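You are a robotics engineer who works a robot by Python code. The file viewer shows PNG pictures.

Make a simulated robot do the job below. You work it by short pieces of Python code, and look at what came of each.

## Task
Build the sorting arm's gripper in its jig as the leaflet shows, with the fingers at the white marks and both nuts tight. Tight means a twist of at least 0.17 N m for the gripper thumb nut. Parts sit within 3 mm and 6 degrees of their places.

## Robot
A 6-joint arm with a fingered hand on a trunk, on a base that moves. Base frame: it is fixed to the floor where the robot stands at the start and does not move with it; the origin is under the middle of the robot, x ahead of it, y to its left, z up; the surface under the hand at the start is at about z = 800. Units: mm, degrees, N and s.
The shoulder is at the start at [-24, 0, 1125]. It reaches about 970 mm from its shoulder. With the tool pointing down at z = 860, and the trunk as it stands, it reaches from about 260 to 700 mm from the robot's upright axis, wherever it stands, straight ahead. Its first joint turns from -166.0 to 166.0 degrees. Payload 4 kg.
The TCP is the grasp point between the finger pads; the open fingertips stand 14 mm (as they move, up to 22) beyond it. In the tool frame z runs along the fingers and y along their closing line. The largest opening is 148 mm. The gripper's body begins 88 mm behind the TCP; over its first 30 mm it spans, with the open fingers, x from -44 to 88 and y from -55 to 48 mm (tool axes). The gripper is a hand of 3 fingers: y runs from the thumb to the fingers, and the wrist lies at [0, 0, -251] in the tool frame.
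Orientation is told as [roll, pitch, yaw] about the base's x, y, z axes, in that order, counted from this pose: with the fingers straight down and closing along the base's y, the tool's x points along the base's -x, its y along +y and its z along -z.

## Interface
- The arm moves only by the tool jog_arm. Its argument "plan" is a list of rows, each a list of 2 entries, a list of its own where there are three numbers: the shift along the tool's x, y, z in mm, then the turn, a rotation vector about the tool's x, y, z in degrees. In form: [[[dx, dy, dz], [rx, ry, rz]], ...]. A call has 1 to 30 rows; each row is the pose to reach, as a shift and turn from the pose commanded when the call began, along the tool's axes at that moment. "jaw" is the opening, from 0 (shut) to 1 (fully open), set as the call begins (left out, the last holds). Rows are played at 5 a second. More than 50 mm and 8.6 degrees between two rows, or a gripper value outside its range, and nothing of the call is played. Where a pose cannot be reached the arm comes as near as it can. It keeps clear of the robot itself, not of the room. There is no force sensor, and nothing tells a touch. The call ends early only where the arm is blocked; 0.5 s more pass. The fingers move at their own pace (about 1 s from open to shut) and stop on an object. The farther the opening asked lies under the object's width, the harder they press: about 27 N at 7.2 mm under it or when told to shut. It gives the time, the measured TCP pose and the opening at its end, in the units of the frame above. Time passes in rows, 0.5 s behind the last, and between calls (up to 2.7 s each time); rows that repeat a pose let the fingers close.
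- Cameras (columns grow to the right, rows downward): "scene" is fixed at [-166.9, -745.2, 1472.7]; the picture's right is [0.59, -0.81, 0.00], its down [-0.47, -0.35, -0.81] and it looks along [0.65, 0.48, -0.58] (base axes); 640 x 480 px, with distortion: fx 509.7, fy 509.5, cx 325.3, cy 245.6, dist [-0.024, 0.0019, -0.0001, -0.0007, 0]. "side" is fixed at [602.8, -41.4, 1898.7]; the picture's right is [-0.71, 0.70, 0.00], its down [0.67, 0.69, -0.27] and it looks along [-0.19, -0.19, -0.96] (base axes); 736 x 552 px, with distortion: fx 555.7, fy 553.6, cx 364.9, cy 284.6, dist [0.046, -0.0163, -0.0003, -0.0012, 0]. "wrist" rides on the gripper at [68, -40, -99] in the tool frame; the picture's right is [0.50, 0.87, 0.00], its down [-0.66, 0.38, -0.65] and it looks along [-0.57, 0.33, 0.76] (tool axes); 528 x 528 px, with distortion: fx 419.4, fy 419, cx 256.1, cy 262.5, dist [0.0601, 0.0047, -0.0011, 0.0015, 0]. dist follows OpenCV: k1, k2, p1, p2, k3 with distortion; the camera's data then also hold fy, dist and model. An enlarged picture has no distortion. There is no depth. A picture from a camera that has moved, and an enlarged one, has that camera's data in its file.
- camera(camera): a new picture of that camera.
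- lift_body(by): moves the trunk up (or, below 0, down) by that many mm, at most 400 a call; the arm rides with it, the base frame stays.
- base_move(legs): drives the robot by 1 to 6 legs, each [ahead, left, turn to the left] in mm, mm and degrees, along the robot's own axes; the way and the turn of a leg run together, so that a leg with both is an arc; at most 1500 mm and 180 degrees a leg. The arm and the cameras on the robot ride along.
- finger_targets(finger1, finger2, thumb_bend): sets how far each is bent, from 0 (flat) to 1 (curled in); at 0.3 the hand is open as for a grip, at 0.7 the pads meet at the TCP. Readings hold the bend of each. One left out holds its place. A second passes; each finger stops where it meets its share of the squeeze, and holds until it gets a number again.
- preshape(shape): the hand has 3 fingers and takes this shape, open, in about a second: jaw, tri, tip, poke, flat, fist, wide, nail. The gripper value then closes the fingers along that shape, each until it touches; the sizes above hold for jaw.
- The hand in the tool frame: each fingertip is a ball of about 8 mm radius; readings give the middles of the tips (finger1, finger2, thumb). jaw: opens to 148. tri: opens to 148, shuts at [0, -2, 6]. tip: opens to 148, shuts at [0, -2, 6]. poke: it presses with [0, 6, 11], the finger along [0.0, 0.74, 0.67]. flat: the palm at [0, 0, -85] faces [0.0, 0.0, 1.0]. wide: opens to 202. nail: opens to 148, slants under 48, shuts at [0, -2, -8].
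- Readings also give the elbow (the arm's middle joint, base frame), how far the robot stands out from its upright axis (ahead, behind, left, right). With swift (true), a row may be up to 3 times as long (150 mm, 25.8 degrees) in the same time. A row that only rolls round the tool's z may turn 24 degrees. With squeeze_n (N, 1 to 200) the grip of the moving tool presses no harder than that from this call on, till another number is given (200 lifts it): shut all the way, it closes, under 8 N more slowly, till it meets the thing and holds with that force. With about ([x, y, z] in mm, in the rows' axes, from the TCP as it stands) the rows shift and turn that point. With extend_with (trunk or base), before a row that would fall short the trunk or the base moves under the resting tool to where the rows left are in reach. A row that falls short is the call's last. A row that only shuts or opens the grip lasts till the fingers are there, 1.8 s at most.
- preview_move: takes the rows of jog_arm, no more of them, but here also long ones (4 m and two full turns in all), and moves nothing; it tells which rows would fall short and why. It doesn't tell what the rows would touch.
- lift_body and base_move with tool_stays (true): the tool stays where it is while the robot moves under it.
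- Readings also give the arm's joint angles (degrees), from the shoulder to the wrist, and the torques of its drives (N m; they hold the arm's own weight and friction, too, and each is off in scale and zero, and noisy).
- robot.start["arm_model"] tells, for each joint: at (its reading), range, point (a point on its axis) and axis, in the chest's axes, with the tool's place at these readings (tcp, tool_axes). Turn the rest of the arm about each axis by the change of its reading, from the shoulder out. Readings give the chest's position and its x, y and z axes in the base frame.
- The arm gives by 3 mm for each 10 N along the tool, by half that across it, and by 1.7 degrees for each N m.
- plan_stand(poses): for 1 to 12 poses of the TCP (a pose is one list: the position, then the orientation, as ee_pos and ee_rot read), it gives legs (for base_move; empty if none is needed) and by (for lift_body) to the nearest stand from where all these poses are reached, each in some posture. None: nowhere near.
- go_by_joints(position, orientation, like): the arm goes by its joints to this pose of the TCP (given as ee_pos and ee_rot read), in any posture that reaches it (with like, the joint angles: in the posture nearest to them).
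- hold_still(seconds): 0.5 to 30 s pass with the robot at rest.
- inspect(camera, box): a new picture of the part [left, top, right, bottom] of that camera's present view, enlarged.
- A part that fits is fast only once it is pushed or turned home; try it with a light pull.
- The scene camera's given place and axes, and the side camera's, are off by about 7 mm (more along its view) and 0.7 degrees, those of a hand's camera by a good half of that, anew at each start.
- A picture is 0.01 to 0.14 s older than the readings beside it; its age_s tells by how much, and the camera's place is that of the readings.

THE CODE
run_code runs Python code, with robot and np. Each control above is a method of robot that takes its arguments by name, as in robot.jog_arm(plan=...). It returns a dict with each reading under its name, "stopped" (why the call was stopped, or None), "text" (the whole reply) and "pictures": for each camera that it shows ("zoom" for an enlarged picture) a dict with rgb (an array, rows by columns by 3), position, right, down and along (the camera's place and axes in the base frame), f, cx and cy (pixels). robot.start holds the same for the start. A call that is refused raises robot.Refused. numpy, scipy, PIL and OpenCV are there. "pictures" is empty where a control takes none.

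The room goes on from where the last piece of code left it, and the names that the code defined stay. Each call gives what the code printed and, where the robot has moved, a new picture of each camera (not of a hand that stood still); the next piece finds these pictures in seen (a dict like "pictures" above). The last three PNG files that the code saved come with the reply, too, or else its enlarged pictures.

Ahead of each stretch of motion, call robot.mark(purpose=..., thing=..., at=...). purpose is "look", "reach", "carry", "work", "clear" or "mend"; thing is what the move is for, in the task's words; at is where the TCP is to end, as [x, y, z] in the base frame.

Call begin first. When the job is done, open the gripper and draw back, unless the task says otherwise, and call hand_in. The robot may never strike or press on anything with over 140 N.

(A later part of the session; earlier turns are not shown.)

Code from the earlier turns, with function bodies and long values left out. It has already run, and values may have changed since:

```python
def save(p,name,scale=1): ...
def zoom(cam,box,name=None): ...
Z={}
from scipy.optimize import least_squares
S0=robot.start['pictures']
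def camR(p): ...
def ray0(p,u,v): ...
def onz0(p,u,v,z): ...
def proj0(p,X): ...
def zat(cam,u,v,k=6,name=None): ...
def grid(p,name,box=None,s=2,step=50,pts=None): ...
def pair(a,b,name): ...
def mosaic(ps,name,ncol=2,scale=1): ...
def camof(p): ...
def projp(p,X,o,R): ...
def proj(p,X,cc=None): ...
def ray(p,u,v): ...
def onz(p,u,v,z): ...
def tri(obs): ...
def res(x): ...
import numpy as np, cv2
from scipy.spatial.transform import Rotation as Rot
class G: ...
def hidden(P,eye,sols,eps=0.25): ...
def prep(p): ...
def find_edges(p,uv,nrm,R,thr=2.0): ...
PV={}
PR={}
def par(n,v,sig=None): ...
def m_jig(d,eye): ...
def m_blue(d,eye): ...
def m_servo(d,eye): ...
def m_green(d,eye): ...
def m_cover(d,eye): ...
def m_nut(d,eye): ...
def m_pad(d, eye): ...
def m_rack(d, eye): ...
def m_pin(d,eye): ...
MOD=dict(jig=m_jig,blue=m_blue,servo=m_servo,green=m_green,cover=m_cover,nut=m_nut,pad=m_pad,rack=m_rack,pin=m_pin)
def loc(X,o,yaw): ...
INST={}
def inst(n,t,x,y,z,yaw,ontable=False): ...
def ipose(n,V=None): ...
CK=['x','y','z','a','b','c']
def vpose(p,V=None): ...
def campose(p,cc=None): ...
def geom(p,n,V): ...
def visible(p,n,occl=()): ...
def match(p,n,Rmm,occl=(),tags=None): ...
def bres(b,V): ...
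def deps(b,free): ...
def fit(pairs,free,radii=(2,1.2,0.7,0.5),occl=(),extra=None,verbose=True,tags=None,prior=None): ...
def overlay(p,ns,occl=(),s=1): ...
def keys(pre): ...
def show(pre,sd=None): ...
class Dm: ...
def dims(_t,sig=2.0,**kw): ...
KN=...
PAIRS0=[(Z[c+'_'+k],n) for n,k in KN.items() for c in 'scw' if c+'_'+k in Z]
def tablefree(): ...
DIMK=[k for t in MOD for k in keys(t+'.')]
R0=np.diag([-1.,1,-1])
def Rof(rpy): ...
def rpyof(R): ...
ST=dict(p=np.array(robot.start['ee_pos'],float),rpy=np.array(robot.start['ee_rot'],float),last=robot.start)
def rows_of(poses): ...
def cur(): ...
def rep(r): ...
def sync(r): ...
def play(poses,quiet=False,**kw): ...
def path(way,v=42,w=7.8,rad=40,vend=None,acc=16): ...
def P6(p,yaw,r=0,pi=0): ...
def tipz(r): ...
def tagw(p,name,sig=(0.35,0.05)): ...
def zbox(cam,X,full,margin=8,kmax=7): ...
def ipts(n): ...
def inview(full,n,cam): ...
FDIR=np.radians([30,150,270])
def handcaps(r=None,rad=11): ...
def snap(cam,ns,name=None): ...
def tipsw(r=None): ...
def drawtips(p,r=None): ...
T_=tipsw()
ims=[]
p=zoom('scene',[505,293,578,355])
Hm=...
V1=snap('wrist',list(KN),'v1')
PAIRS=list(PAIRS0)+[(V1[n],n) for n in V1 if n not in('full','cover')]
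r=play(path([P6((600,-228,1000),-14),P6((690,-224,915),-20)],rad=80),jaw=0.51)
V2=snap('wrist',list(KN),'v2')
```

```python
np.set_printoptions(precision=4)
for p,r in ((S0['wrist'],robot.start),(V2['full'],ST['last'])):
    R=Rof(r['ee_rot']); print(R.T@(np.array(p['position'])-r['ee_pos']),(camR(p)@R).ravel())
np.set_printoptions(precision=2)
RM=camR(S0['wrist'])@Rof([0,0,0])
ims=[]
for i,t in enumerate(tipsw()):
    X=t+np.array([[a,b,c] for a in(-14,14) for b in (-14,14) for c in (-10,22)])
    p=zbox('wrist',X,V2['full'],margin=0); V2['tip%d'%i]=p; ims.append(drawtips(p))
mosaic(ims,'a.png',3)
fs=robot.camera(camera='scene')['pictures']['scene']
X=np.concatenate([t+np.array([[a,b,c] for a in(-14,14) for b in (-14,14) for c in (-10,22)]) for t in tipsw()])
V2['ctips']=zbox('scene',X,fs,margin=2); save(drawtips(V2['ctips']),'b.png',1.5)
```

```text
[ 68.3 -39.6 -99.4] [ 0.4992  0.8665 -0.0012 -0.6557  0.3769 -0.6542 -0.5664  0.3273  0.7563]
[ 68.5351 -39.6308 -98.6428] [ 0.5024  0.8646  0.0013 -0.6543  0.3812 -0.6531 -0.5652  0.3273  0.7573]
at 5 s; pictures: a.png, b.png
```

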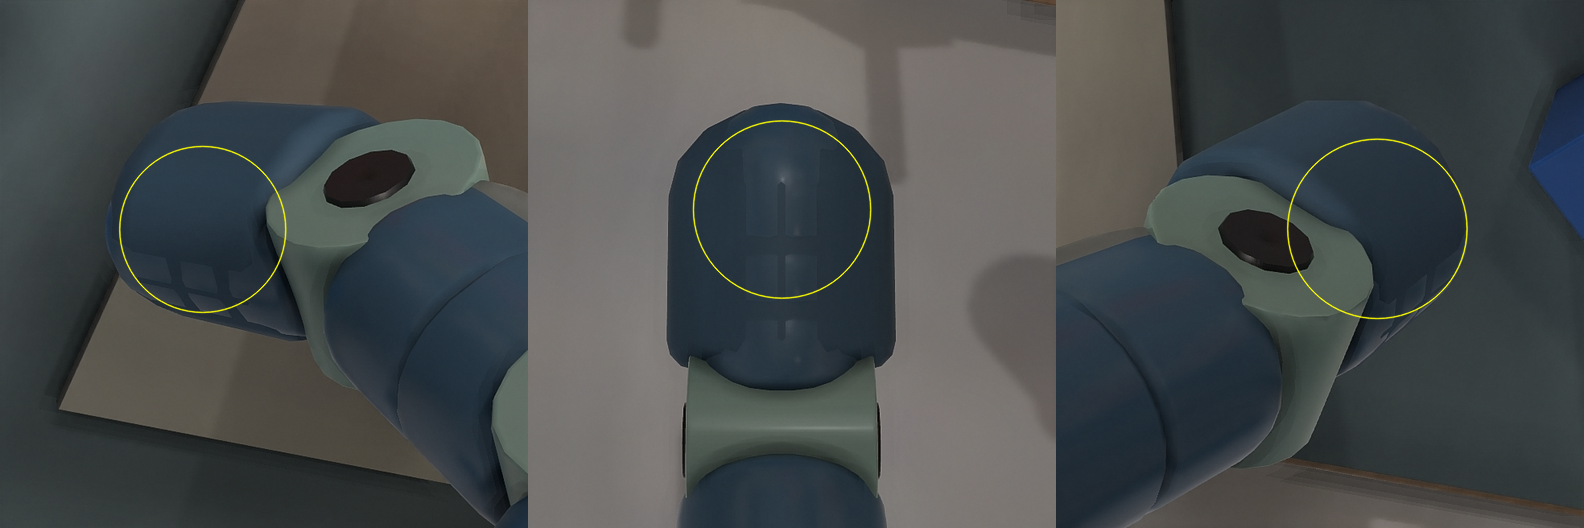

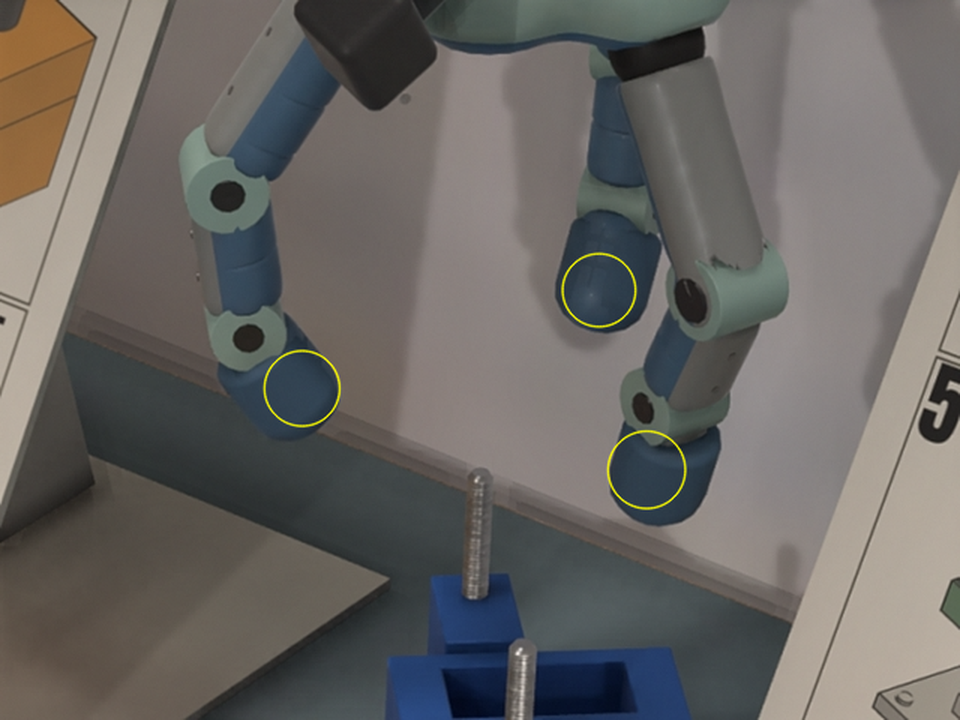

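```python
np.set_printoptions(precision=4)
r=robot.camera(camera='wrist'); print(r['text']); print(r.keys())
print({k:v for k,v in r['pictures']['wrist'].items() if k!='rgb'})
print({k:v for k,v in seen['wrist'].items() if k!='rgb'})
print({k:v for k,v in ST['last']['pictures'].get('wrist',{}).items() if k!='rgb'})
print(ST['last']['text'])
np.set_printoptions(precision=2)
```

```text
taken
dict_keys(['stopped', 'text', 'taken', 'pictures'])
{'position': array([ 612. , -238.7, 1012.6]), 'right': array([-0.1747,  0.9846, -0.0034]), 'down': array([0.7473, 0.1348, 0.6506]), 'along': array([ 0.6411,  0.1111, -0.7594]), 'f': 419.4, 'cx': 256.1, 'cy': 262.5, 'fy': 419.0, 'dist': array([ 0.0601,  0.0047, -0.0011,  0.0015,  0.    ]), 'model': 'radial', 'age_s': 0.04}
{'position': array([ 612. , -238.7, 1012.6]), 'right': array([-0.1747,  0.9846, -0.0034]), 'down': array([0.7473, 0.1348, 0.6506]), 'along': array([ 0.6411,  0.1111, -0.7594]), 'f': 419.4, 'cx': 256.1, 'cy': 262.5, 'fy': 419.0, 'dist': array([ 0.0601,  0.0047, -0.0011,  0.0015,  0.    ]), 'model': 'radial', 'age_s': 0.04}
{}
clock: 4.6
ee_pos: [689.7, -225.3, 913.7]
ee_rot: [-0.2, 0.1, -20.1]
finger_gap: 74.8
shape: jaw
bend: [0.5, 0.5, 0.5]
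fingertips: [[39.5, 22.7, 6.0], [-40.7, 23.3, 6.3], [0.3, -45.1, 5.6]]
joint angles: [9.9, 51.9, 0.0, 56.9, 1.2, 63.8, -80.3]
joint torques: [1.27, -25.16, 0.26, -6.17, 0.03, 0.24, 0.0]
elbow: [366.7, -164.0, 1281.8]
joints allow a turn about the tool's z of: [250.0, -90.0]
trunk travel left (down, up): [-275.0, 42.0]
robot x, y, heading: [54.2, -111.8, 0.1]
stands out: [711.0, 278.0, 351.0, 260.0]
chest position: [2.7, -111.0, 1129.4]
chest axes: [[0.9912, 0.0, -0.1321], [0.0, 1.0, 0.0], [0.1321, 0.0, 0.9912]]
at 5 s; pictures: none, as the robot has not moved
```

```python
for k in list(PR):
    if k.startswith('jv'): PR[k]=(0,0.4 if k[-1] in 'xyz' else 0.1)
def tagw(p,name,sig=(0.4,0.1)):
    r=ST['last']; p['jit']='j%s.'%name; p['tcp']=np.array(r['ee_pos'],float)
    if p['jit']+'x' not in PV:
        for k in CK: par(p['jit']+k,0,sig[0] if k in 'xyz' else sig[1])
    return p
def lock(V,ns=None,radii=(3,2,1.2,0.7),occl=()):
    """first pull a new wrist view onto the known parts"""
    prs=[(V[n],n) for n in (ns or [n for n in V if n in INST])]; j=V['full']['jit']
    fit(prs,keys(j),radii=radii,prior={j+k:(0,3 if k in 'xyz' else 0.15) for k in CK},occl=occl); show(j); return prs
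lock(V1,['jig','blue','n2','p1','p2']); PAIRS+=lock(V2,['blue'])
def glob(extra_free=(),radii=(0.7,0.5,0.45),verbose=False):
    jit=sorted({p['jit'] for p,n in PAIRS if p.get('jit')})
    sd=fit(PAIRS,keys('cam.')+['T']+DIMK+tablefree()+[j+k for j in jit for k in CK]+list(extra_free),radii=radii,verbose=verbose)
    print('T',PV['T'],sd['T'])
    for c in ('scene','side','wrist'): show('cam.'+c,sd)
    for j in jit: show(j)
    return sd
sd=glob(verbose=True)
for t in MOD: show(t+'.')
for n in ('jig','blue'): show(n+':',sd)
mosaic([overlay(V2['blue'],'blue'),drawtips(V2['ctips']),drawtips(V2['tip0']),drawtips(V2['tip2'])],'a.png')
```

```text
jig/wr:220,0.33 blue/wr:192,0.08 n2/wr:63,0.02 p1/wr:37,0.06 p2/wr:43,0.06
jv1. x=0.20 y=0.26 z=-0.40 a=0.10 b=0.10 c=-0.06
blue/wr:200,0.06
jv2. x=1.20 y=1.42 z=0.49 a=0.10 b=0.01 c=-0.14
jig/si:230,0.20 jig/sc:181,0.25 jig/wr:224,0.16 blue/si:154,0.08 blue/sc:186,0.06 servo/si:112,0.06 servo/sc:117,0.07 green/si:226,0.10 green/sc:220,0.06 cover/si:102,0.07 cover/sc:101,0.07 cover/wr:99,0.04 n1/si:63,0.03 n1/sc:61,0.03 n2/si:56,0.04 n2/sc:62,0.05 n2/wr:64,0.02 p1/si:36,0.11 p1/sc:37,0.05 p1/wr:37,0.06 p2/si:30,0.03 p2/sc:50,0.08 p2/wr:37,0.08 r1/si:121,0.05 r1/sc:106,0.08 r1/wr:114,0.06 r2/si:130,0.05 r2/sc:129,0.09 r2/wr:129,0.07 pin/si:161,0.05 pin/sc:143,0.07 jig/wr:219,0.18 blue/wr:192,0.06 n2/wr:63,0.02 p1/wr:37,0.05 p2/wr:43,0.06 blue/wr:197,0.06
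T 797.5982594907274 2.1588837435376167
cam.scene x=-5.91(1.38) y=5.22(1.82) z=-0.35(1.81) a=0.93(0.02) b=-0.29(0.09) c=-0.09(0.06)
cam.side x=0.38(1.86) y=2.26(1.63) z=7.97(2.11) a=0.35(0.03) b=-0.09(0.04) c=0.07(0.10)
cam.wrist x=0.95(1.34) y=1.81(1.69) z=-2.46(2.05) a=0.06(0.07) b=-0.23(0.09) c=0.07(0.10)
jv0. x=-0.12 y=-0.13 z=0.10 a=-0.09 b=-0.05 c=0.04
jv1. x=-0.06 y=-0.04 z=-0.31 a=0.02 b=0.06 c=-0.02
jv2. x=0.24 y=0.12 z=0.28 a=0.03 b=-0.02 c=-0.05
jig. u0=49.86 u1=65.19 v=59.84 t=6.00 ka=9.56 kb=25.57 kc=16.93 kd=32.29 e0=22.62 e1=32.15 ev=9.62 h0=6.66 h1=13.01 c=2.17
blue. u0=21.90 u1=41.81 w=15.98 h=29.57 p0=10.49 p1=30.48 pw=10.48 pz=2.95 aw=8.90 av=44.99 ah=32.48 sv=36.00 sr=2.96 sh=64.88 st=1.96
servo. u0=9.56 u1=29.84 w=10.02 h=35.23 c=1.49 el=6.98 ew=9.38 e0=25.70 e1=28.25 l0=22.11 l1=28.28 lw=5.06 sr=2.83 sh=44.68
green. L=55.00 w=28.08 wi=24.03 h=16.20 t=6.26 aw=8.91 av=44.99 ah=16.89 sv=36.01 hr=3.45 m=41.48 mw=1.16 p0=10.72 p1=30.73 pw=10.79
cover. w=15.92 L=44.98 t=4.81 R=7.54 hr=3.43 sv=36.01
nut. R=11.91 R2=12.44 h=12.47 z0=2.00 hr=3.23
pad. w=8.47 a=12.00 b=13.82 h=25.32
rack. k0=5.97 k1=6.06 kv=6.95 L=70.03 b0=15.47 b1=23.50 h=9.35 p=5.02 H=45.15 t0=14.57 tp=7.85 tb=2.72 tt=0.87 ty=10.36
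pin. hr=6.97 h=8.39 H=18.53 rr=9.50 rm=12.41 R=14.84 w0=1.75 w1=1.74 w2=0.66
jig: x=423.99(1.88) y=-23.63(1.29) z=6.00 yaw=-93.25(0.12) rx=0.00 ry=0.00
blue: x=691.13(1.63) y=-221.97(1.40) z=0.00 yaw=-50.01(0.11) rx=0.00 ry=0.00
at 5 s; pictures: a.png
```

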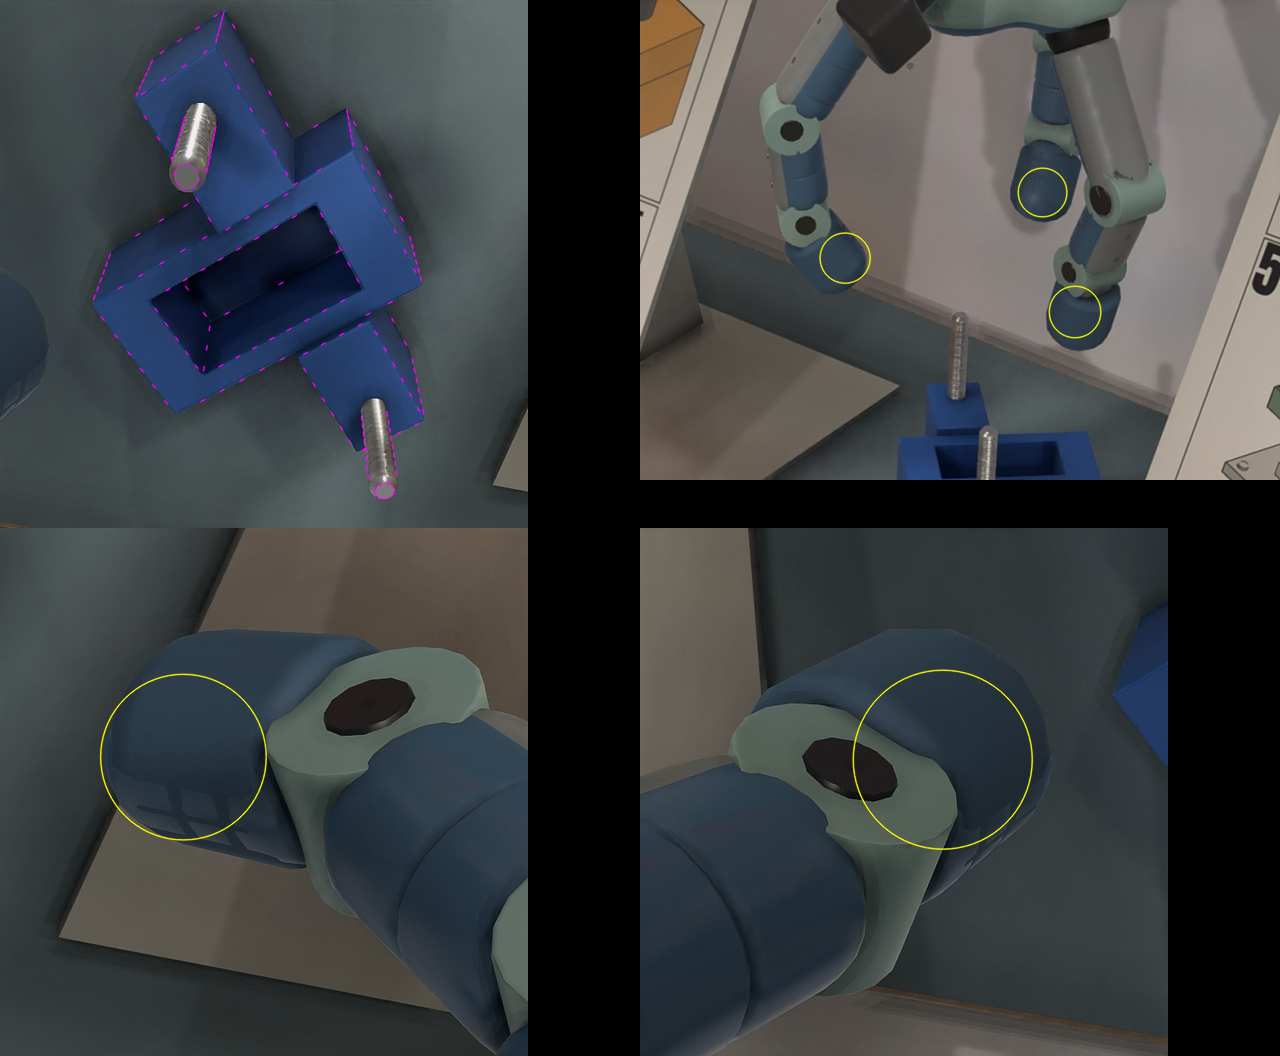

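```python
th=np.arccos(0.7568); RM=np.array([[.5,.8660254,0],[-.8660254*np.cos(th),.5*np.cos(th),-np.sin(th)],[-.8660254*np.sin(th),.5*np.sin(th),np.cos(th)]]); TM=np.array([68.4,-39.55,-99.0])
def toolpose(p,V=None):
    V=PV if V is None else V
    Rt=camR(p).T@RM; t=np.array(p['position'])-Rt@TM; j=p.get('jit')
    if j:
        e=np.array([V[j+k] for k in CK]); Q=Rot.from_rotvec(np.radians(e[3:])).as_matrix(); t=p['tcp']+Q@(t-p['tcp'])+e[:3]; Rt=Q@Rt
    return t,Rt
def darkc(p,u,v,rad):
    im=p['rgb'].astype(float).mean(2); m=(im<0.5*(im[int(v),int(u)]+np.percentile(im[max(0,int(v-rad)):int(v+rad),int(u-rad):int(u+rad)],85))).astype(np.uint8)
    n,l=cv2.connectedComponents(m); yy,xx=np.nonzero((l==l[int(v),int(u)])); k=np.hypot(xx-u,yy-v)<rad; return xx[k].mean(),yy[k].mean()
Z['w_thumb']['jit']='jv0.'; Z['w_thumb']['tcp']=np.array(robot.start['ee_pos'])
W0=Z['w_jig']; W2=V2['full']
PINS=[ # picture, view giving the tool pose, finger, side, joint, u, v, sigma px
(V2['ctips'],W2,0,-1,'m2',*darkc(V2['ctips'],151,131,16),1),(V2['ctips'],W2,0,-1,'d2',*darkc(V2['ctips'],165,225,14),1),
(V2['ctips'],W2,2,1,'m2',*darkc(V2['ctips'],460,201,18),1),(V2['ctips'],W2,2,1,'d2',*darkc(V2['ctips'],428,272,14),1),
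(V2['tip0'],W2,0,-1,'d2',369,176,2.5),(V2['tip2'],W2,2,1,'d2',210,239,2.5),
(V2['tip1'],W2,1,1,'d2',155,425,4),(V2['tip1'],W2,1,-1,'d2',353,425,4),
(Z['tipscene0'],W0,0,-1,'d0',351,212,1.5),(Z['tipscene2'],W0,2,1,'d0',273,210,1.5),
(Z['tipscene0'],W0,0,-1,'m0',383,33,1.5),(Z['tipscene2'],W0,2,1,'m0',197,28,2)]
for k,(a,b,c) in dict(m2=(68,11,-42),d2=(56,9,-12),m0=(75,11,-45),d0=(84,9,-14)).items(): par('pn.'+k+'r',a,10); par('pn.'+k+'z',c,10)
par('pn.ms',11,3); par('pn.ds',9,3)
def pinres(V):
    out=[]
    for p,w,f,s,k,u,v,sg in PINS:
        a=FDIR[f]; X=V['pn.'+k+'r']*np.array([np.cos(a),np.sin(a),0])+s*V['pn.'+k[0]+'s']*np.array([-np.sin(a),np.cos(a),0])+[0,0,V['pn.'+k+'z']]
        t,R=toolpose(w,V); o,Rc=vpose(p,V); out+=list((projp(p,t+R@X,o,Rc)[0]-[u,v])/sg)
    return out
s=least_squares(lambda x:pinres({**PV,**dict(zip(keys('pn.'),x))}),[PV[k] for k in keys('pn.')]); PV.update(zip(keys('pn.'),s.x)); print(np.array(pinres(PV)).reshape(-1,2).T); show('pn.')
```

```text
[[ -0.22  15.53  -0.18   7.3  -21.77 -21.87  -3.63  -3.11  -0.06  -0.05   0.04   0.36]
 [  0.25  -4.61  -0.27   8.    11.42 -13.67   2.12   2.16   0.38  -0.35   1.66  -2.24]]
pn. m2r=64.19 m2z=-44.75 d2r=54.24 d2z=-12.42 m0r=67.01 m0z=-45.98 d0r=78.39 d0z=-14.25 ms=9.87 ds=8.53
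at 5 s; pictures: none, as the robot has not moved
```

```python
PINS=[(p,w,f,s,(k+'t' if f==2 else k),u,v,sg) for p,w,f,s,k,u,v,sg in PINS]
for k in ('m2','d2','m0','d0'):
    for c in 'rz': par('pn.'+k+'t'+c,PV['pn.'+k+c],10)
print([(round(x[5],1),round(x[6],1)) for x in PINS[:4]])
s=least_squares(lambda x:pinres({**PV,**dict(zip(keys('pn.'),x))}),[PV[k] for k in keys('pn.')]); PV.update(zip(keys('pn.'),s.x)); print(np.array(pinres(PV)).reshape(-1,2).T); show('pn.')
def glob(extra_free=(),radii=(0.7,0.5,0.45),verbose=False,showj=True):
    jit=sorted({p['jit'] for p,n in PAIRS if p.get('jit')})
    sd=fit(PAIRS,keys('cam.')+['T']+DIMK+tablefree()+[j+k for j in jit for k in CK]+list(extra_free)+keys('pn.'),radii=radii,verbose=verbose,extra=lambda V:np.array(pinres(V))/1.5)
    print('T',PV['T'],sd['T'])
    for c in ('scene','side','wrist'): show('cam.'+c,sd)
    if showj:
        for j in jit: show(j)
    return sd
sd=glob(); print(np.array(pinres(PV)).reshape(-1,2).T); show('pn.')
for n in ('jig','blue'): show(n+':',sd)
mosaic([overlay(V2['blue'],'blue'),drawtips(V2['ctips']),drawtips(V2['tip0']),drawtips(V2['tip2'])],'a.png',scale=0.8)
```

```text
[(np.float64(151.4), np.float64(130.5)), (np.float64(165.2), np.float64(225.1)), (np.float64(459.9), np.float64(200.4)), (np.float64(428.2), np.float64(272.1))]
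[[-0.    1.03 -0.    0.18 -2.57 -0.05 -0.98 -5.62  0.    0.    0.    0.  ]
 [-0.    2.03 -0.    0.59 -2.28  0.6   3.18  3.22  0.    0.    0.   -0.  ]]
pn. m2r=81.66 m2z=-139.20 d2r=58.70 d2z=-9.87 m0r=77.17 m0z=-122.23 d0r=78.33 d0z=-14.06 ms=193.79 ds=7.89 m2tr=275.90 m2tz=-193.62 d2tr=49.93 d2tz=-12.80 m0tr=283.92 m0tz=-169.08 d0tr=77.66 d0tz=-13.68
T 797.5732222071139 1.8518608849769198
cam.scene x=-4.97(1.05) y=5.46(1.54) z=-0.32(1.30) a=0.93(0.02) b=-0.29(0.06) c=-0.09(0.04)
cam.side x=-0.54(0.85) y=1.81(1.07) z=8.40(1.83) a=0.35(0.03) b=-0.09(0.04) c=0.07(0.07)
cam.wrist x=-0.23(0.40) y=1.70(1.24) z=-2.48(1.48) a=0.03(0.07) b=-0.22(0.08) c=0.06(0.08)
jv0. x=-0.26 y=-0.12 z=0.00 a=-0.09 b=-0.02 c=0.03
jv1. x=-0.22 y=0.01 z=-0.43 a=0.02 b=0.09 c=-0.03
jv2. x=0.37 y=0.31 z=0.26 a=0.04 b=0.02 c=-0.06
[[-0.03  0.47 -0.03 -1.04 -0.96 -0.24  2.11 -1.26 -0.04 -0.01 -0.05 -0.02]
 [ 0.02  1.66  0.   -0.51 -0.35 -0.64  1.51  1.57  0.01  0.    0.02  0.  ]]
pn. m2r=63.17 m2z=-44.68 d2r=57.85 d2z=-9.68 m0r=66.02 m0z=-46.33 d0r=77.38 d0z=-13.82 ms=10.43 ds=8.10 m2tr=66.54 m2tz=-45.49 d2tr=51.22 d2tz=-13.47 m0tr=68.89 m0tz=-45.74 d0tr=79.46 d0tz=-14.16
jig: x=424.39(0.72) y=-24.63(0.59) z=6.00 yaw=-93.24(0.09) rx=0.00 ry=0.00
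blue: x=691.38(0.68) y=-222.93(0.64) z=0.00 yaw=-50.01(0.08) rx=0.00 ry=0.00
at 5 s; pictures: a.png
```

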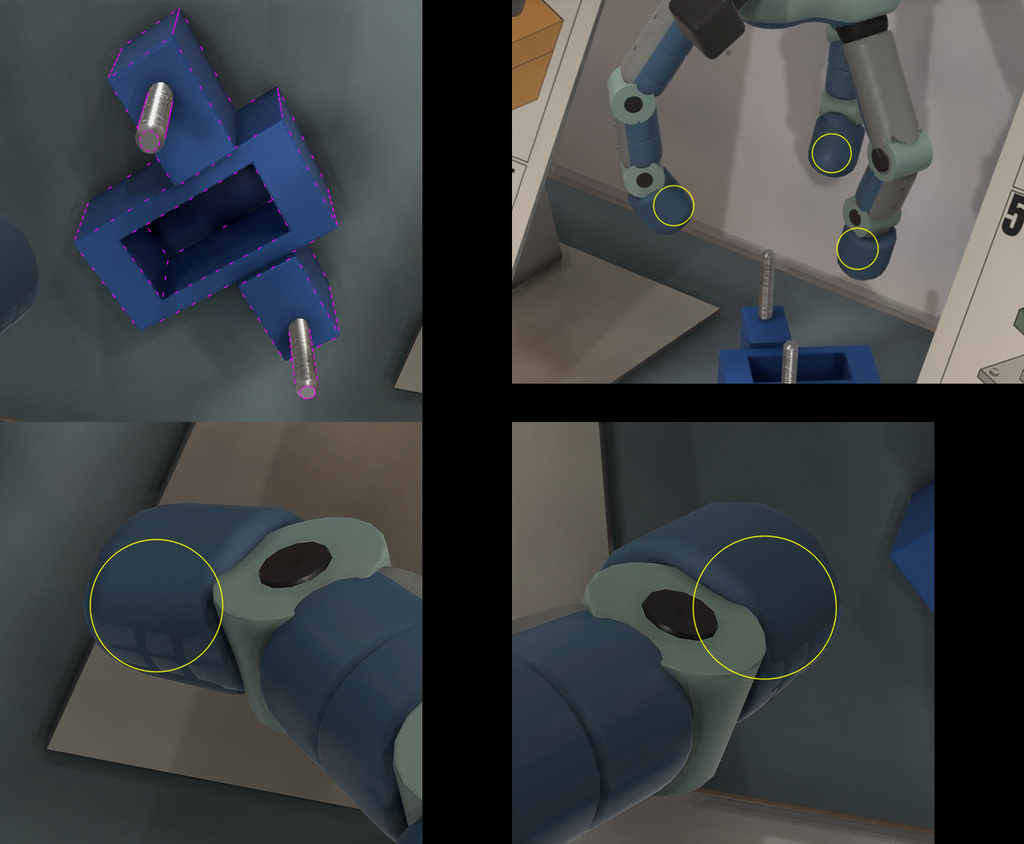

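```python
def toolnow(V):
    t,R=toolpose(V['full']); e=rpyof(R); e[2]+=360*np.round((ST['rpy'][2]-e[2])/360); return np.r_[t,e]
print('tool',toolnow(V2),'minus cmd',toolnow(V2)-cur())
g=np.array([692.2,-223.9,828.8])+[0.0,0.7,1.0]
r=play(path([P6((g[0],g[1],875),-20),P6(g,-20)],v=30,acc=12,vend=6))
V3=snap('wrist',['blue'],'v3'); PAIRS+=lock(V3,['blue'],radii=(1.5,1,0.6))
print('tool',toolnow(V3),'minus cmd',toolnow(V3)-cur())
t,R=ipose('blue'); print('tips in part frame',(tipsw()-t)@R)
save(drawtips({**V3['blue'],'rgb':overlay(V3['blue'],'blue')}),'a.png')
```

```text
tool [ 689.82 -224.93  913.54   -0.25    0.13  -20.  ] minus cmd [-0.18 -0.93 -1.46 -0.25  0.13 -0.  ]
t=6.1 stopped: None pos [693.3, -223.2, 830.3] rot [-0.2, 0.0, -20.1] cmd [ 692.2 -223.2  829.8    0.     0.   -20. ] gap 74.9 bend [0.5, 0.5, 0.5]
   tips [[39.5, 22.7, 6.0], [-40.7, 23.3, 6.3], [0.3, -45.1, 5.6]] q [9.6, 59.6, 0.0, 55.6, 1.3, 57.2, -80.2] tq [1.48, -25.45, 0.22, -5.55, -0.04, 0.2, 0.02]
blue/wr:185,0.05
jv3. x=0.74 y=0.75 z=0.39 a=0.03 b=-0.02 c=-0.02
tool [ 693.16 -223.64  829.78   -0.2    -0.05  -19.97] minus cmd [ 0.96 -0.44 -0.02 -0.2  -0.05  0.03]
tips in part frame [[-44.11   1.26  26.65]
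 [ 25.11  41.77  26.35]
 [ 23.68 -37.96  27.28]]
at 6 s; pictures: scene, wrist, side, a.png
```

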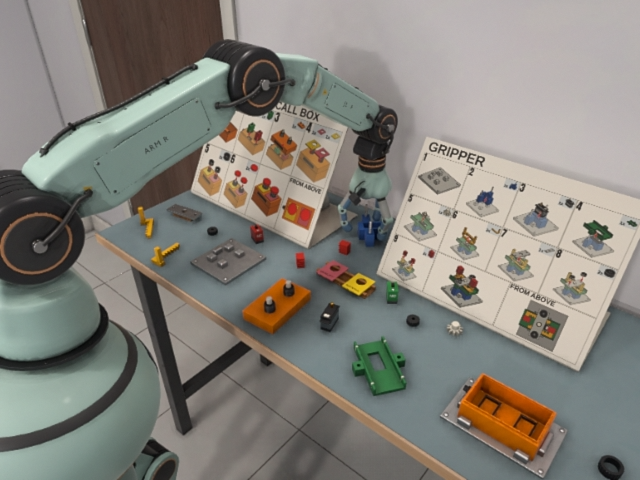

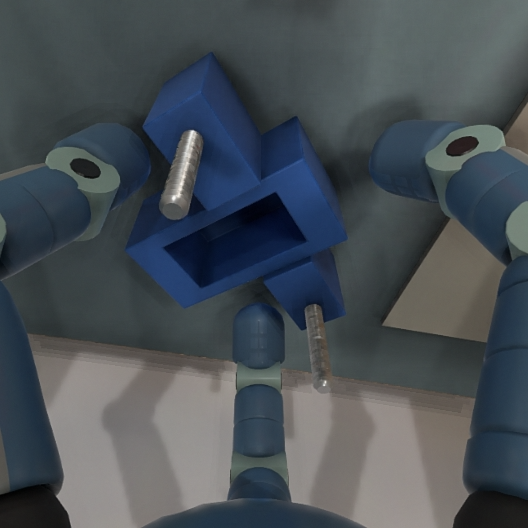

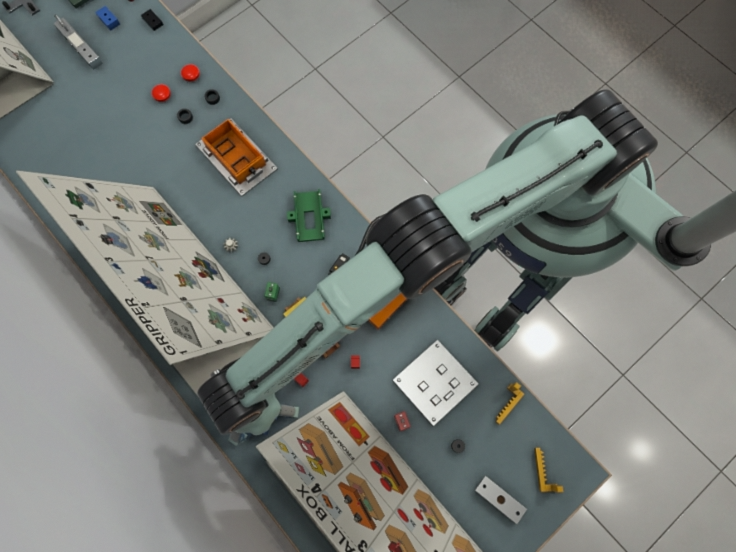

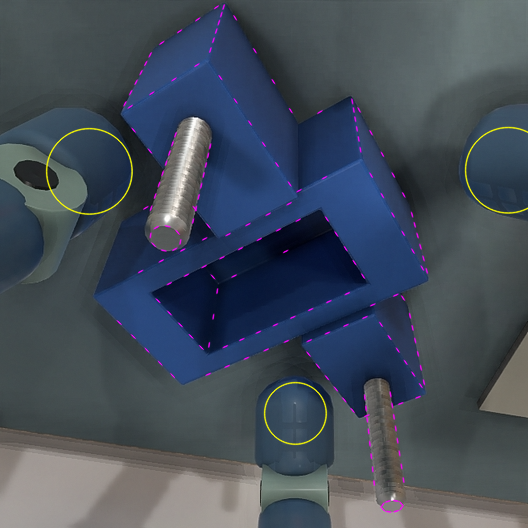

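```python
play([cur()+[-0.9,-0.6,-2.0,0,0,0]],quiet=True)
r=play([cur()],jaw=0,squeeze_n=15)
def posek(n): return keys(n+':')
def copyinst(src,dst):
    t,R=ipose(src); inst(dst,INST[src]['t'],*t,PV[src+':yaw']); PV[dst+':rx']=PV[src+':rx']; PV[dst+':ry']=PV[src+':ry']
def setpose(n,t,R,ty=None):
    e=Rot.from_matrix(R).as_euler('xyz',degrees=True); inst(n,ty or INST[n]['t'],*t,e[2]); par(n+':rx',e[0],10); par(n+':ry',e[1],10)
def inhand(V,n):
    t,R=toolpose(V['full']); ti,Ri=ipose(n); return R.T@(ti-t),R.T@Ri
def showin(H): print('in hand',H[0],'tilt/yaw',Rot.from_matrix(R0@H[1]).as_euler('xyz',degrees=True))
copyinst('blue','b4'); V4=snap('wrist',['b4'],'v4')
sd=fit([(V4['b4'],'b4')],posek('b4'),radii=(3,2,1.2,0.7,0.5)); show('b4:',sd); show('blue:')
H=inhand(V4,'b4'); showin(H); print('tips in part',(np.array(r['fingertips'])-H[0])@H[1])
save(drawtips({**V4['b4'],'rgb':overlay(V4['b4'],'b4')}),'a.png')
```

```text
t=8.4 stopped: None pos [693.1, -224.1, 829.4] rot [-0.2, 0.0, -20.1] cmd [ 691.3 -223.8  827.8    0.     0.   -20. ] gap 38.4 bend [0.58, 0.61, 0.6]
   tips [[27.2, 14.3, 6.1], [-22.0, 12.6, 5.6], [-0.2, -25.9, 5.7]] q [9.7, 59.6, 0.0, 56.0, 1.3, 56.9, -80.3] tq [1.19, -25.87, 0.38, -5.57, -0.02, 0.13, 0.02]
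b4/wr:136,0.04
b4: x=690.34(0.12) y=-221.90(0.08) z=798.07(0.14) yaw=-49.61(0.08) rx=0.06(0.09) ry=0.09(0.12)
blue: x=691.38 y=-222.93 z=0.00 yaw=-50.01 rx=0.00 ry=0.00
in hand [ 1.92  1.42 30.91] tilt/yaw [  0.14   0.21 -29.59]
tips in part [[-28.43  -1.22  24.71]
 [ 15.19  21.6   25.32]
 [ 15.24 -22.65  25.33]]
at 8 s; pictures: scene, wrist, side, a.png
```

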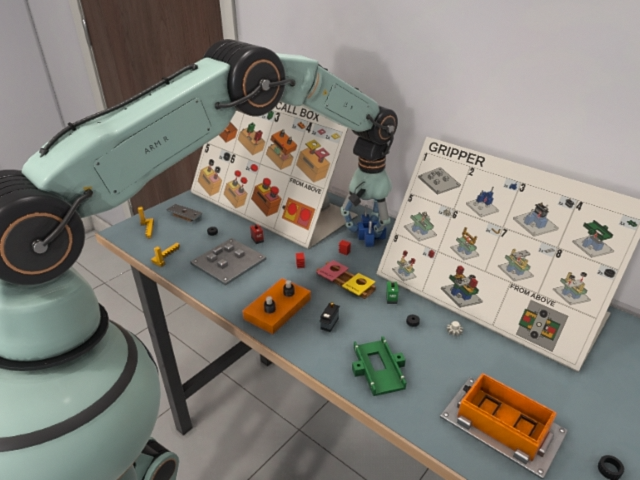

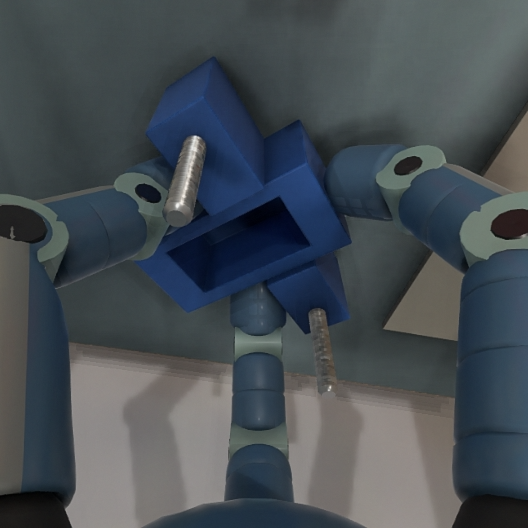

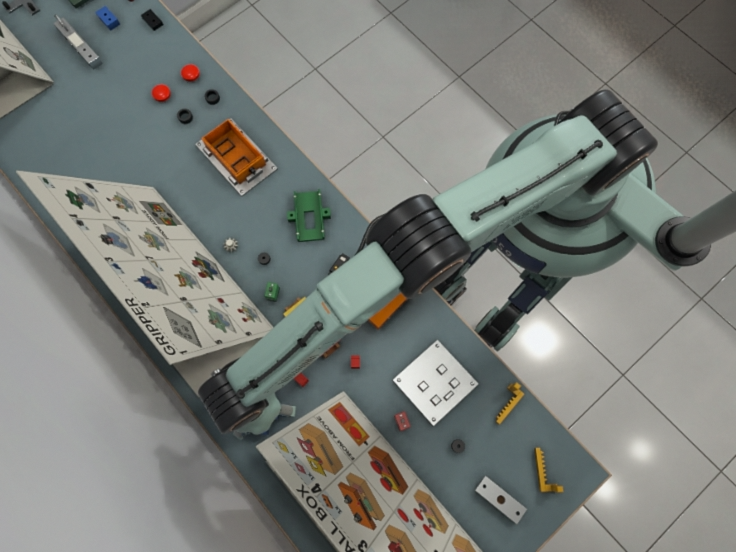

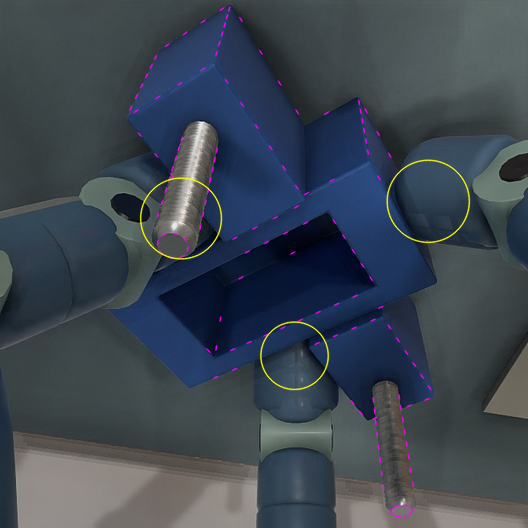

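```python
def Rz(a): return Rot.from_euler('z',a,degrees=True).as_matrix()
def toolfor(H,t,R,near=None):
    Rt=R@H[1].T; p=t-Rt@H[0]; e=rpyof(Rt); near=ST['rpy'][2] if near is None else near; e[2]+=360*np.round((near-e[2])/360); return np.r_[p,e]
def jigpt(u,v,z,ref='jig'):
    t,R=ipose(ref); return t+R@np.array([u,v,z],float)
HB=H
goal=toolfor(HB,jigpt(0,0,0),Rz(PV['jig:yaw'])); print(goal)
robot.mark(purpose='carry',thing='blue gripper base',at=list(goal[:3].round(1)))
c=cur(); hov=goal+[0,0,21,0,0,0]
r=play(path([c+[0,0,75,0,0,0],P6((520,-200,915),-35),np.r_[goal[:2],900,goal[3:]],hov],rad=60,vend=6))
def heldinst(n,H,V,ty):
    t,R=toolpose(V['full']); setpose(n,t+R@H[0],R@H[1],ty)
def snaph(name,H,ty,ns):
    full=robot.camera(camera='wrist')['pictures']['wrist']; tagw(full,name); heldinst('h',H,{'full':full},ty)
    return snap('wrist',['h']+list(ns),name)
V5=snaph('v5',HB,'blue',['jig','n2','p1','r1','r2','cover']); print(V5.keys())
sd=fit([(V5['h'],'h')],posek('h'),radii=(2,1.2,0.7,0.5)); showin(inhand(V5,'h'))
C5=snap('scene',['h','jig'])
mosaic([overlay(V5['full'],['jig','h'],occl=['h']),overlay(C5['jig'],['jig','h'],occl=['h'])],'a.png')
```

```text
[424.06 -26.88 834.5   -0.23  -0.12 -63.65]
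t=11.9 stopped: None pos [423.7, -26.5, 857.5] rot [-0.3, -0.3, -63.6] cmd [424.06 -26.88 855.5   -0.23  -0.12 -63.65] gap 37.6 bend [0.58, 0.61, 0.61]
   tips [[25.2, 15.9, 4.7], [-20.8, 12.3, 4.7], [0.1, -25.1, 5.0]] q [-12.4, 26.6, 0.0, 124.5, -5.5, 21.8, -9.0] tq [0.06, -16.75, 0.08, -3.15, -0.06, 0.14, 0.04]
dict_keys(['full', 'h', 'jig', 'p1'])
h/wr:131,0.04
in hand [ 1.02  2.56 30.27] tilt/yaw [  0.9   -0.01 -30.2 ]
at 12 s; pictures: scene, wrist, side, a.png
```

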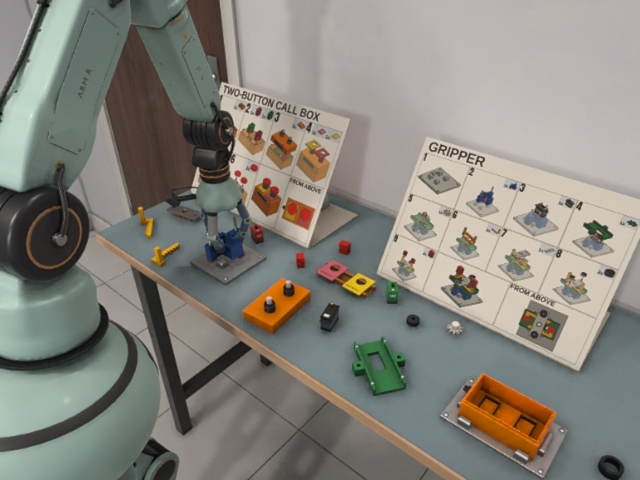

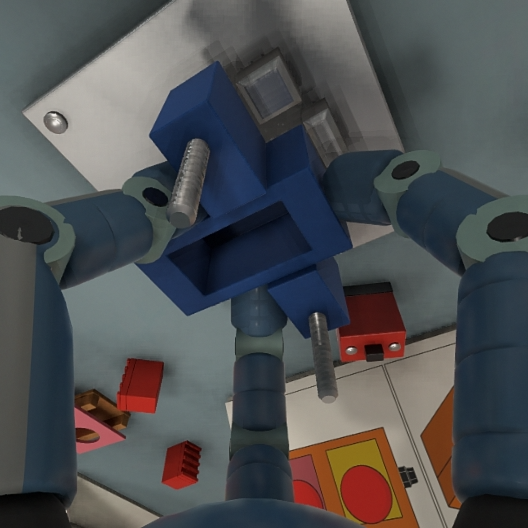

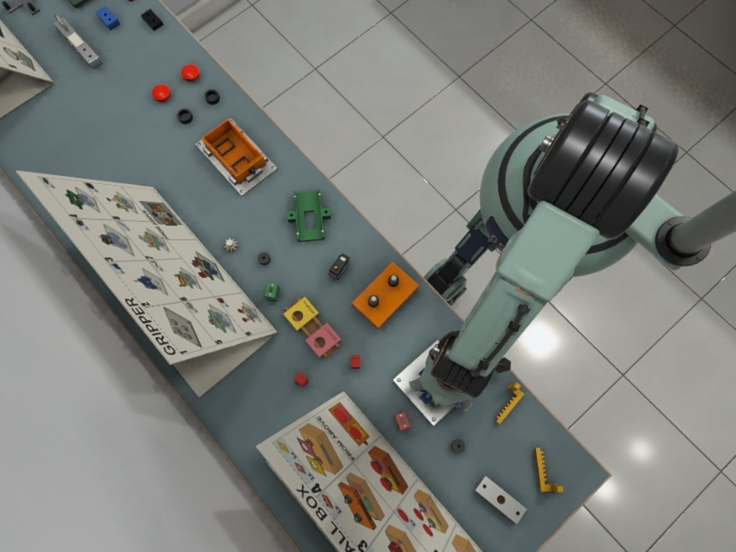

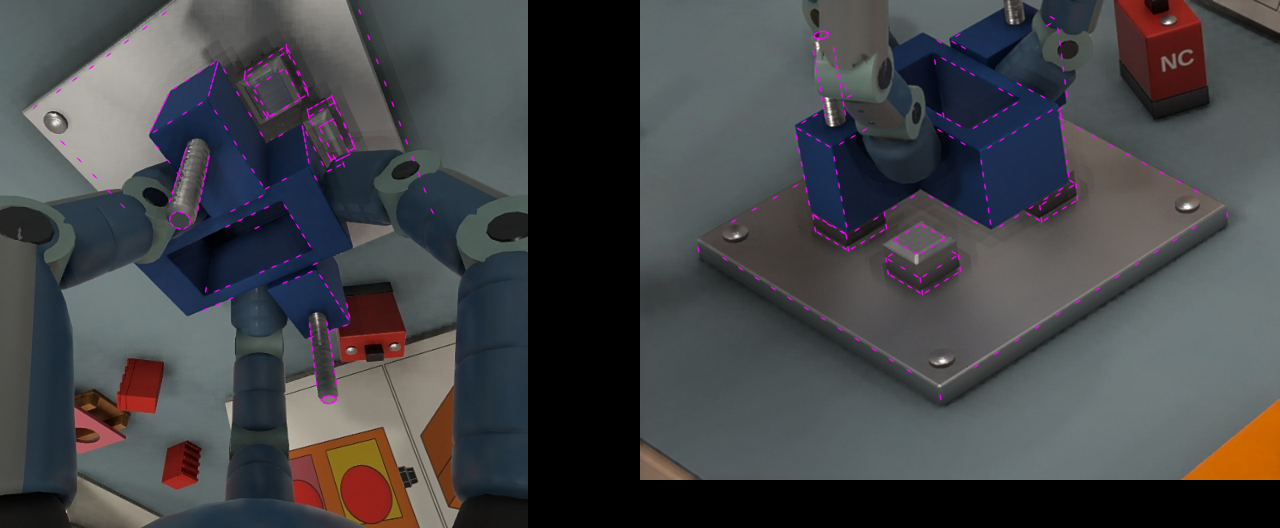

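```python
_vis=visible
def visible(p,n,occl=()): return _vis(p,n,tuple(occl)+tuple(p.get('occl',())))
copyinst('h','h5')
for V in (V5,C5):
    for p in V.values(): p['occl']=['h5']
V5['p2']=tagw(zbox('wrist',ipts('p2'),V5['full']),'v5'); V5['p2']['caps']=V5['full']['caps']
PV['jig:z']=7
fit([(Z[c+'_jig'],'jig') for c in 'scw']+[(V1['jig'],'jig')],keys('jig.')+['jig:x','jig:y','jig:z','jig:yaw'],radii=(1.2,0.8,0.6)); show('jig.'); show('jig:')
H5=inhand(V5,'h5')
prs=lock(V5,['jig','p1','p2'],radii=(4,3,2,1.2,0.7)); heldinst('h5',H5,V5,'blue')
PAIRS+=prs+[(V5['h'],'h5'),(C5['h'],'h5')]
XF=['jig:z']+posek('h5')
sd=glob(XF,radii=(1.5,1,0.7,0.5),verbose=True)
show('jig:',sd); show('h5:',sd); show('jig.'); show('blue.')
def rel(n,ref):
    t,R=ipose(n); tr,Rr=ipose(ref); return np.r_[Rr.T@(t-tr),Rot.from_matrix(Rr.T@R).as_euler('xyz',degrees=True)]
print('rel',rel('h5','jig')); showin(inhand(V5,'h5')); print('tool',toolnow(V5),toolnow(V5)-cur())
mosaic([overlay(V5['full'],['jig','h5','p1','p2']),overlay(C5['jig'],['jig','h5'])],'a.png',scale=1.3)
```

```text
jig/si:229,0.08 jig/sc:203,0.14 jig/wr:232,0.09 jig/wr:219,0.15
jig. u0=49.24 u1=65.35 v=59.49 t=6.00 ka=9.53 kb=25.53 kc=16.56 kd=32.48 e0=22.60 e1=32.11 ev=9.89 h0=5.05 h1=11.94 c=2.45
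jig: x=424.11 y=-24.66 z=7.53 yaw=-93.32 rx=0.00 ry=0.00
jig/wr:85,0.33 p1/wr:34,0.06 p2/wr:37,0.09
jv5. x=2.19 y=-0.04 z=-2.71 a=-0.02 b=-0.20 c=0.09
jig/si:230,0.07 jig/sc:204,0.13 jig/wr:226,0.10 blue/si:154,0.09 blue/sc:185,0.05 servo/si:112,0.06 servo/sc:117,0.06 green/si:226,0.09 green/sc:221,0.07 cover/si:102,0.07 cover/sc:101,0.09 cover/wr:99,0.05 n1/si:63,0.03 n1/sc:62,0.03 n2/si:56,0.03 n2/sc:62,0.05 n2/wr:63,0.02 p1/si:36,0.18 p1/sc:37,0.03 p1/wr:37,0.08 p2/si:30,0.04 p2/sc:50,0.10 p2/wr:37,0.07 r1/si:121,0.05 r1/sc:110,0.09 r1/wr:114,0.06 r2/si:130,0.05 r2/sc:128,0.10 r2/wr:129,0.07 pin/si:163,0.04 pin/sc:144,0.08 jig/wr:226,0.15 blue/wr:192,0.07 n2/wr:63,0.02 p1/wr:37,0.06 p2/wr:43,0.04 blue/wr:197,0.05 blue/wr:185,0.05 jig/wr:85,0.29 p1/wr:34,0.05 p2/wr:37,0.04 h5/wr:130,0.05 h5/sc:50,0.11
T 797.6997783550328 1.833311643050738
cam.scene x=-5.01(0.91) y=5.57(1.52) z=-0.72(1.23) a=0.94(0.02) b=-0.33(0.04) c=-0.11(0.03)
cam.side x=-0.34(0.73) y=2.04(0.88) z=8.19(1.81) a=0.38(0.03) b=-0.07(0.04) c=0.02(0.05)
cam.wrist x=0.11(0.31) y=1.77(1.21) z=-2.49(1.41) a=0.07(0.05) b=-0.15(0.06) c=0.04(0.06)
jv0. x=-0.67 y=-0.27 z=0.45 a=-0.12 b=-0.05 c=-0.00
jv1. x=-0.28 y=0.06 z=0.08 a=-0.03 b=0.11 c=-0.06
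jv2. x=-0.04 y=0.33 z=0.33 a=-0.01 b=0.05 c=-0.06
jv3. x=0.19 y=0.73 z=0.51 a=0.02 b=-0.01 c=-0.02
jv5. x=0.84 y=-0.18 z=-1.46 a=0.07 b=-0.08 c=0.11
jig: x=423.29(0.42) y=-24.38(0.36) z=7.71(0.10) yaw=-93.30(0.07) rx=0.00 ry=0.00
h5: x=426.30(0.42) y=-25.21(0.36) z=824.24(1.83) yaw=-93.46(0.09) rx=0.91(0.09) ry=-0.37(0.12)
jig. u0=49.28 u1=65.37 v=59.43 t=6.00 ka=9.55 kb=25.55 kc=16.55 kd=32.52 e0=22.61 e1=32.22 ev=9.87 h0=4.48 h1=11.69 c=2.31
blue. u0=21.93 u1=41.82 w=15.96 h=29.57 p0=10.45 p1=30.46 pw=10.47 pz=2.97 aw=8.92 av=44.98 ah=32.49 sv=35.99 sr=2.95 sh=64.97 st=1.97
rel [ 0.65  3.05 18.83  0.91 -0.37 -0.17]
in hand [ 1.06  3.16 30.6 ] tilt/yaw [  1.     0.02 -30.06]
tool [424.01 -27.36 854.87  -0.28  -0.3  -63.4 ] [-0.05 -0.49 -0.63 -0.05 -0.18  0.25]
at 12 s; pictures: a.png
```

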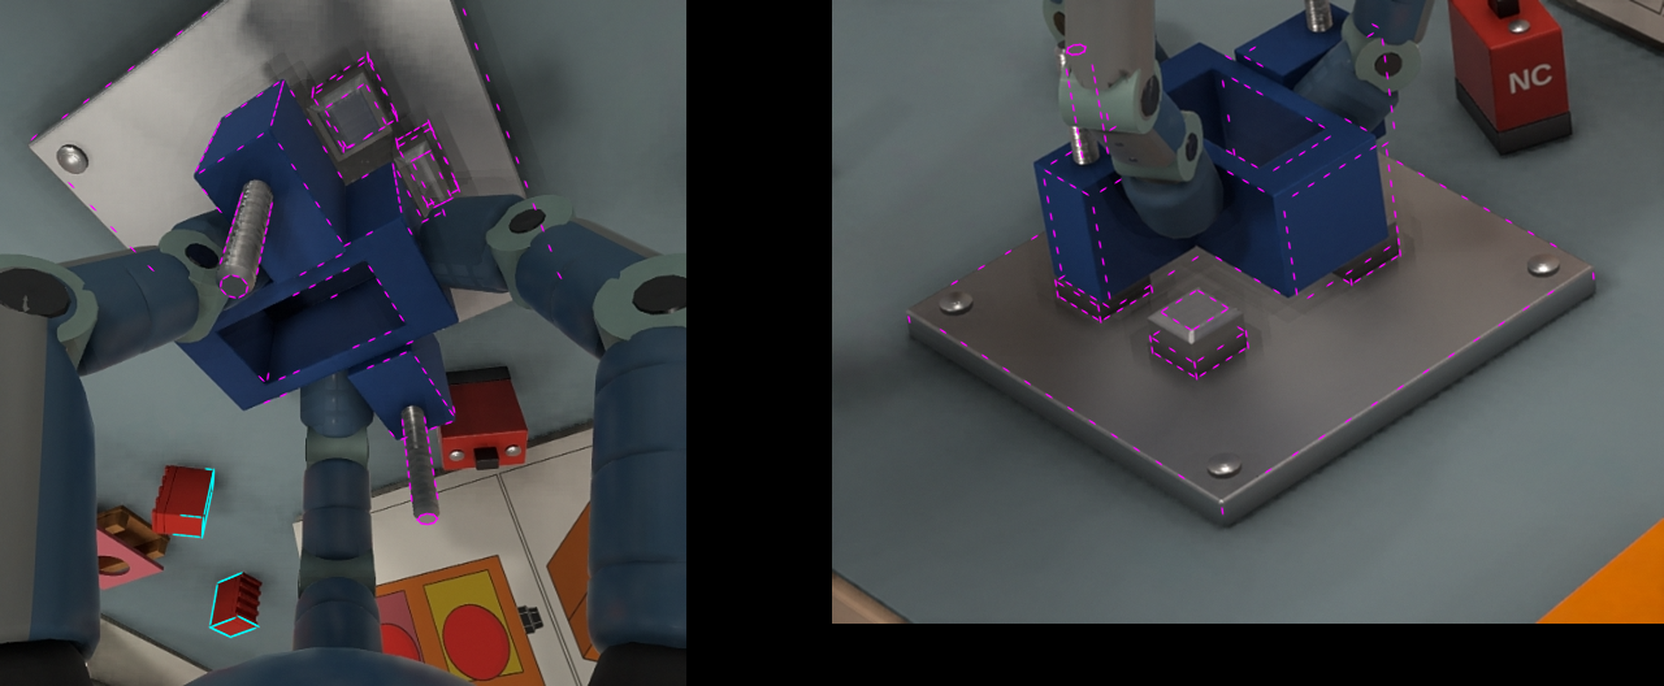

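```python
for k in CK: PV['jv5.'+k]=0
heldinst('h5',H5,V5,'blue')
PV['jig.h0']=9; PV['jig.h1']=12; PV['jig.c']=3; PV['jig.t']=7.7
pb=tagw(zoom('wrist',[215,35,365,185]),'v5'); pb['occl']=['h5']; pb['caps']=V5['full']['caps']
pe=tagw(zoom('wrist',[10,20,160,170]),'v5'); pe['occl']=['h5']; pe['caps']=V5['full']['caps']
mosaic([overlay(pb,['jig','h5']),overlay(pe,['jig']),overlay(C5['h'],['jig','h5']),overlay(V5['p1'],['p1'])],'a.png',scale=1.3)
print(PV['T'],toolnow(V5),ST['last']['ee_pos'])
```

```text
797.6997783550328 [423.16 -27.18 856.33  -0.38  -0.33 -63.51] [423.7, -26.5, 857.5]
at 12 s; pictures: a.png
```

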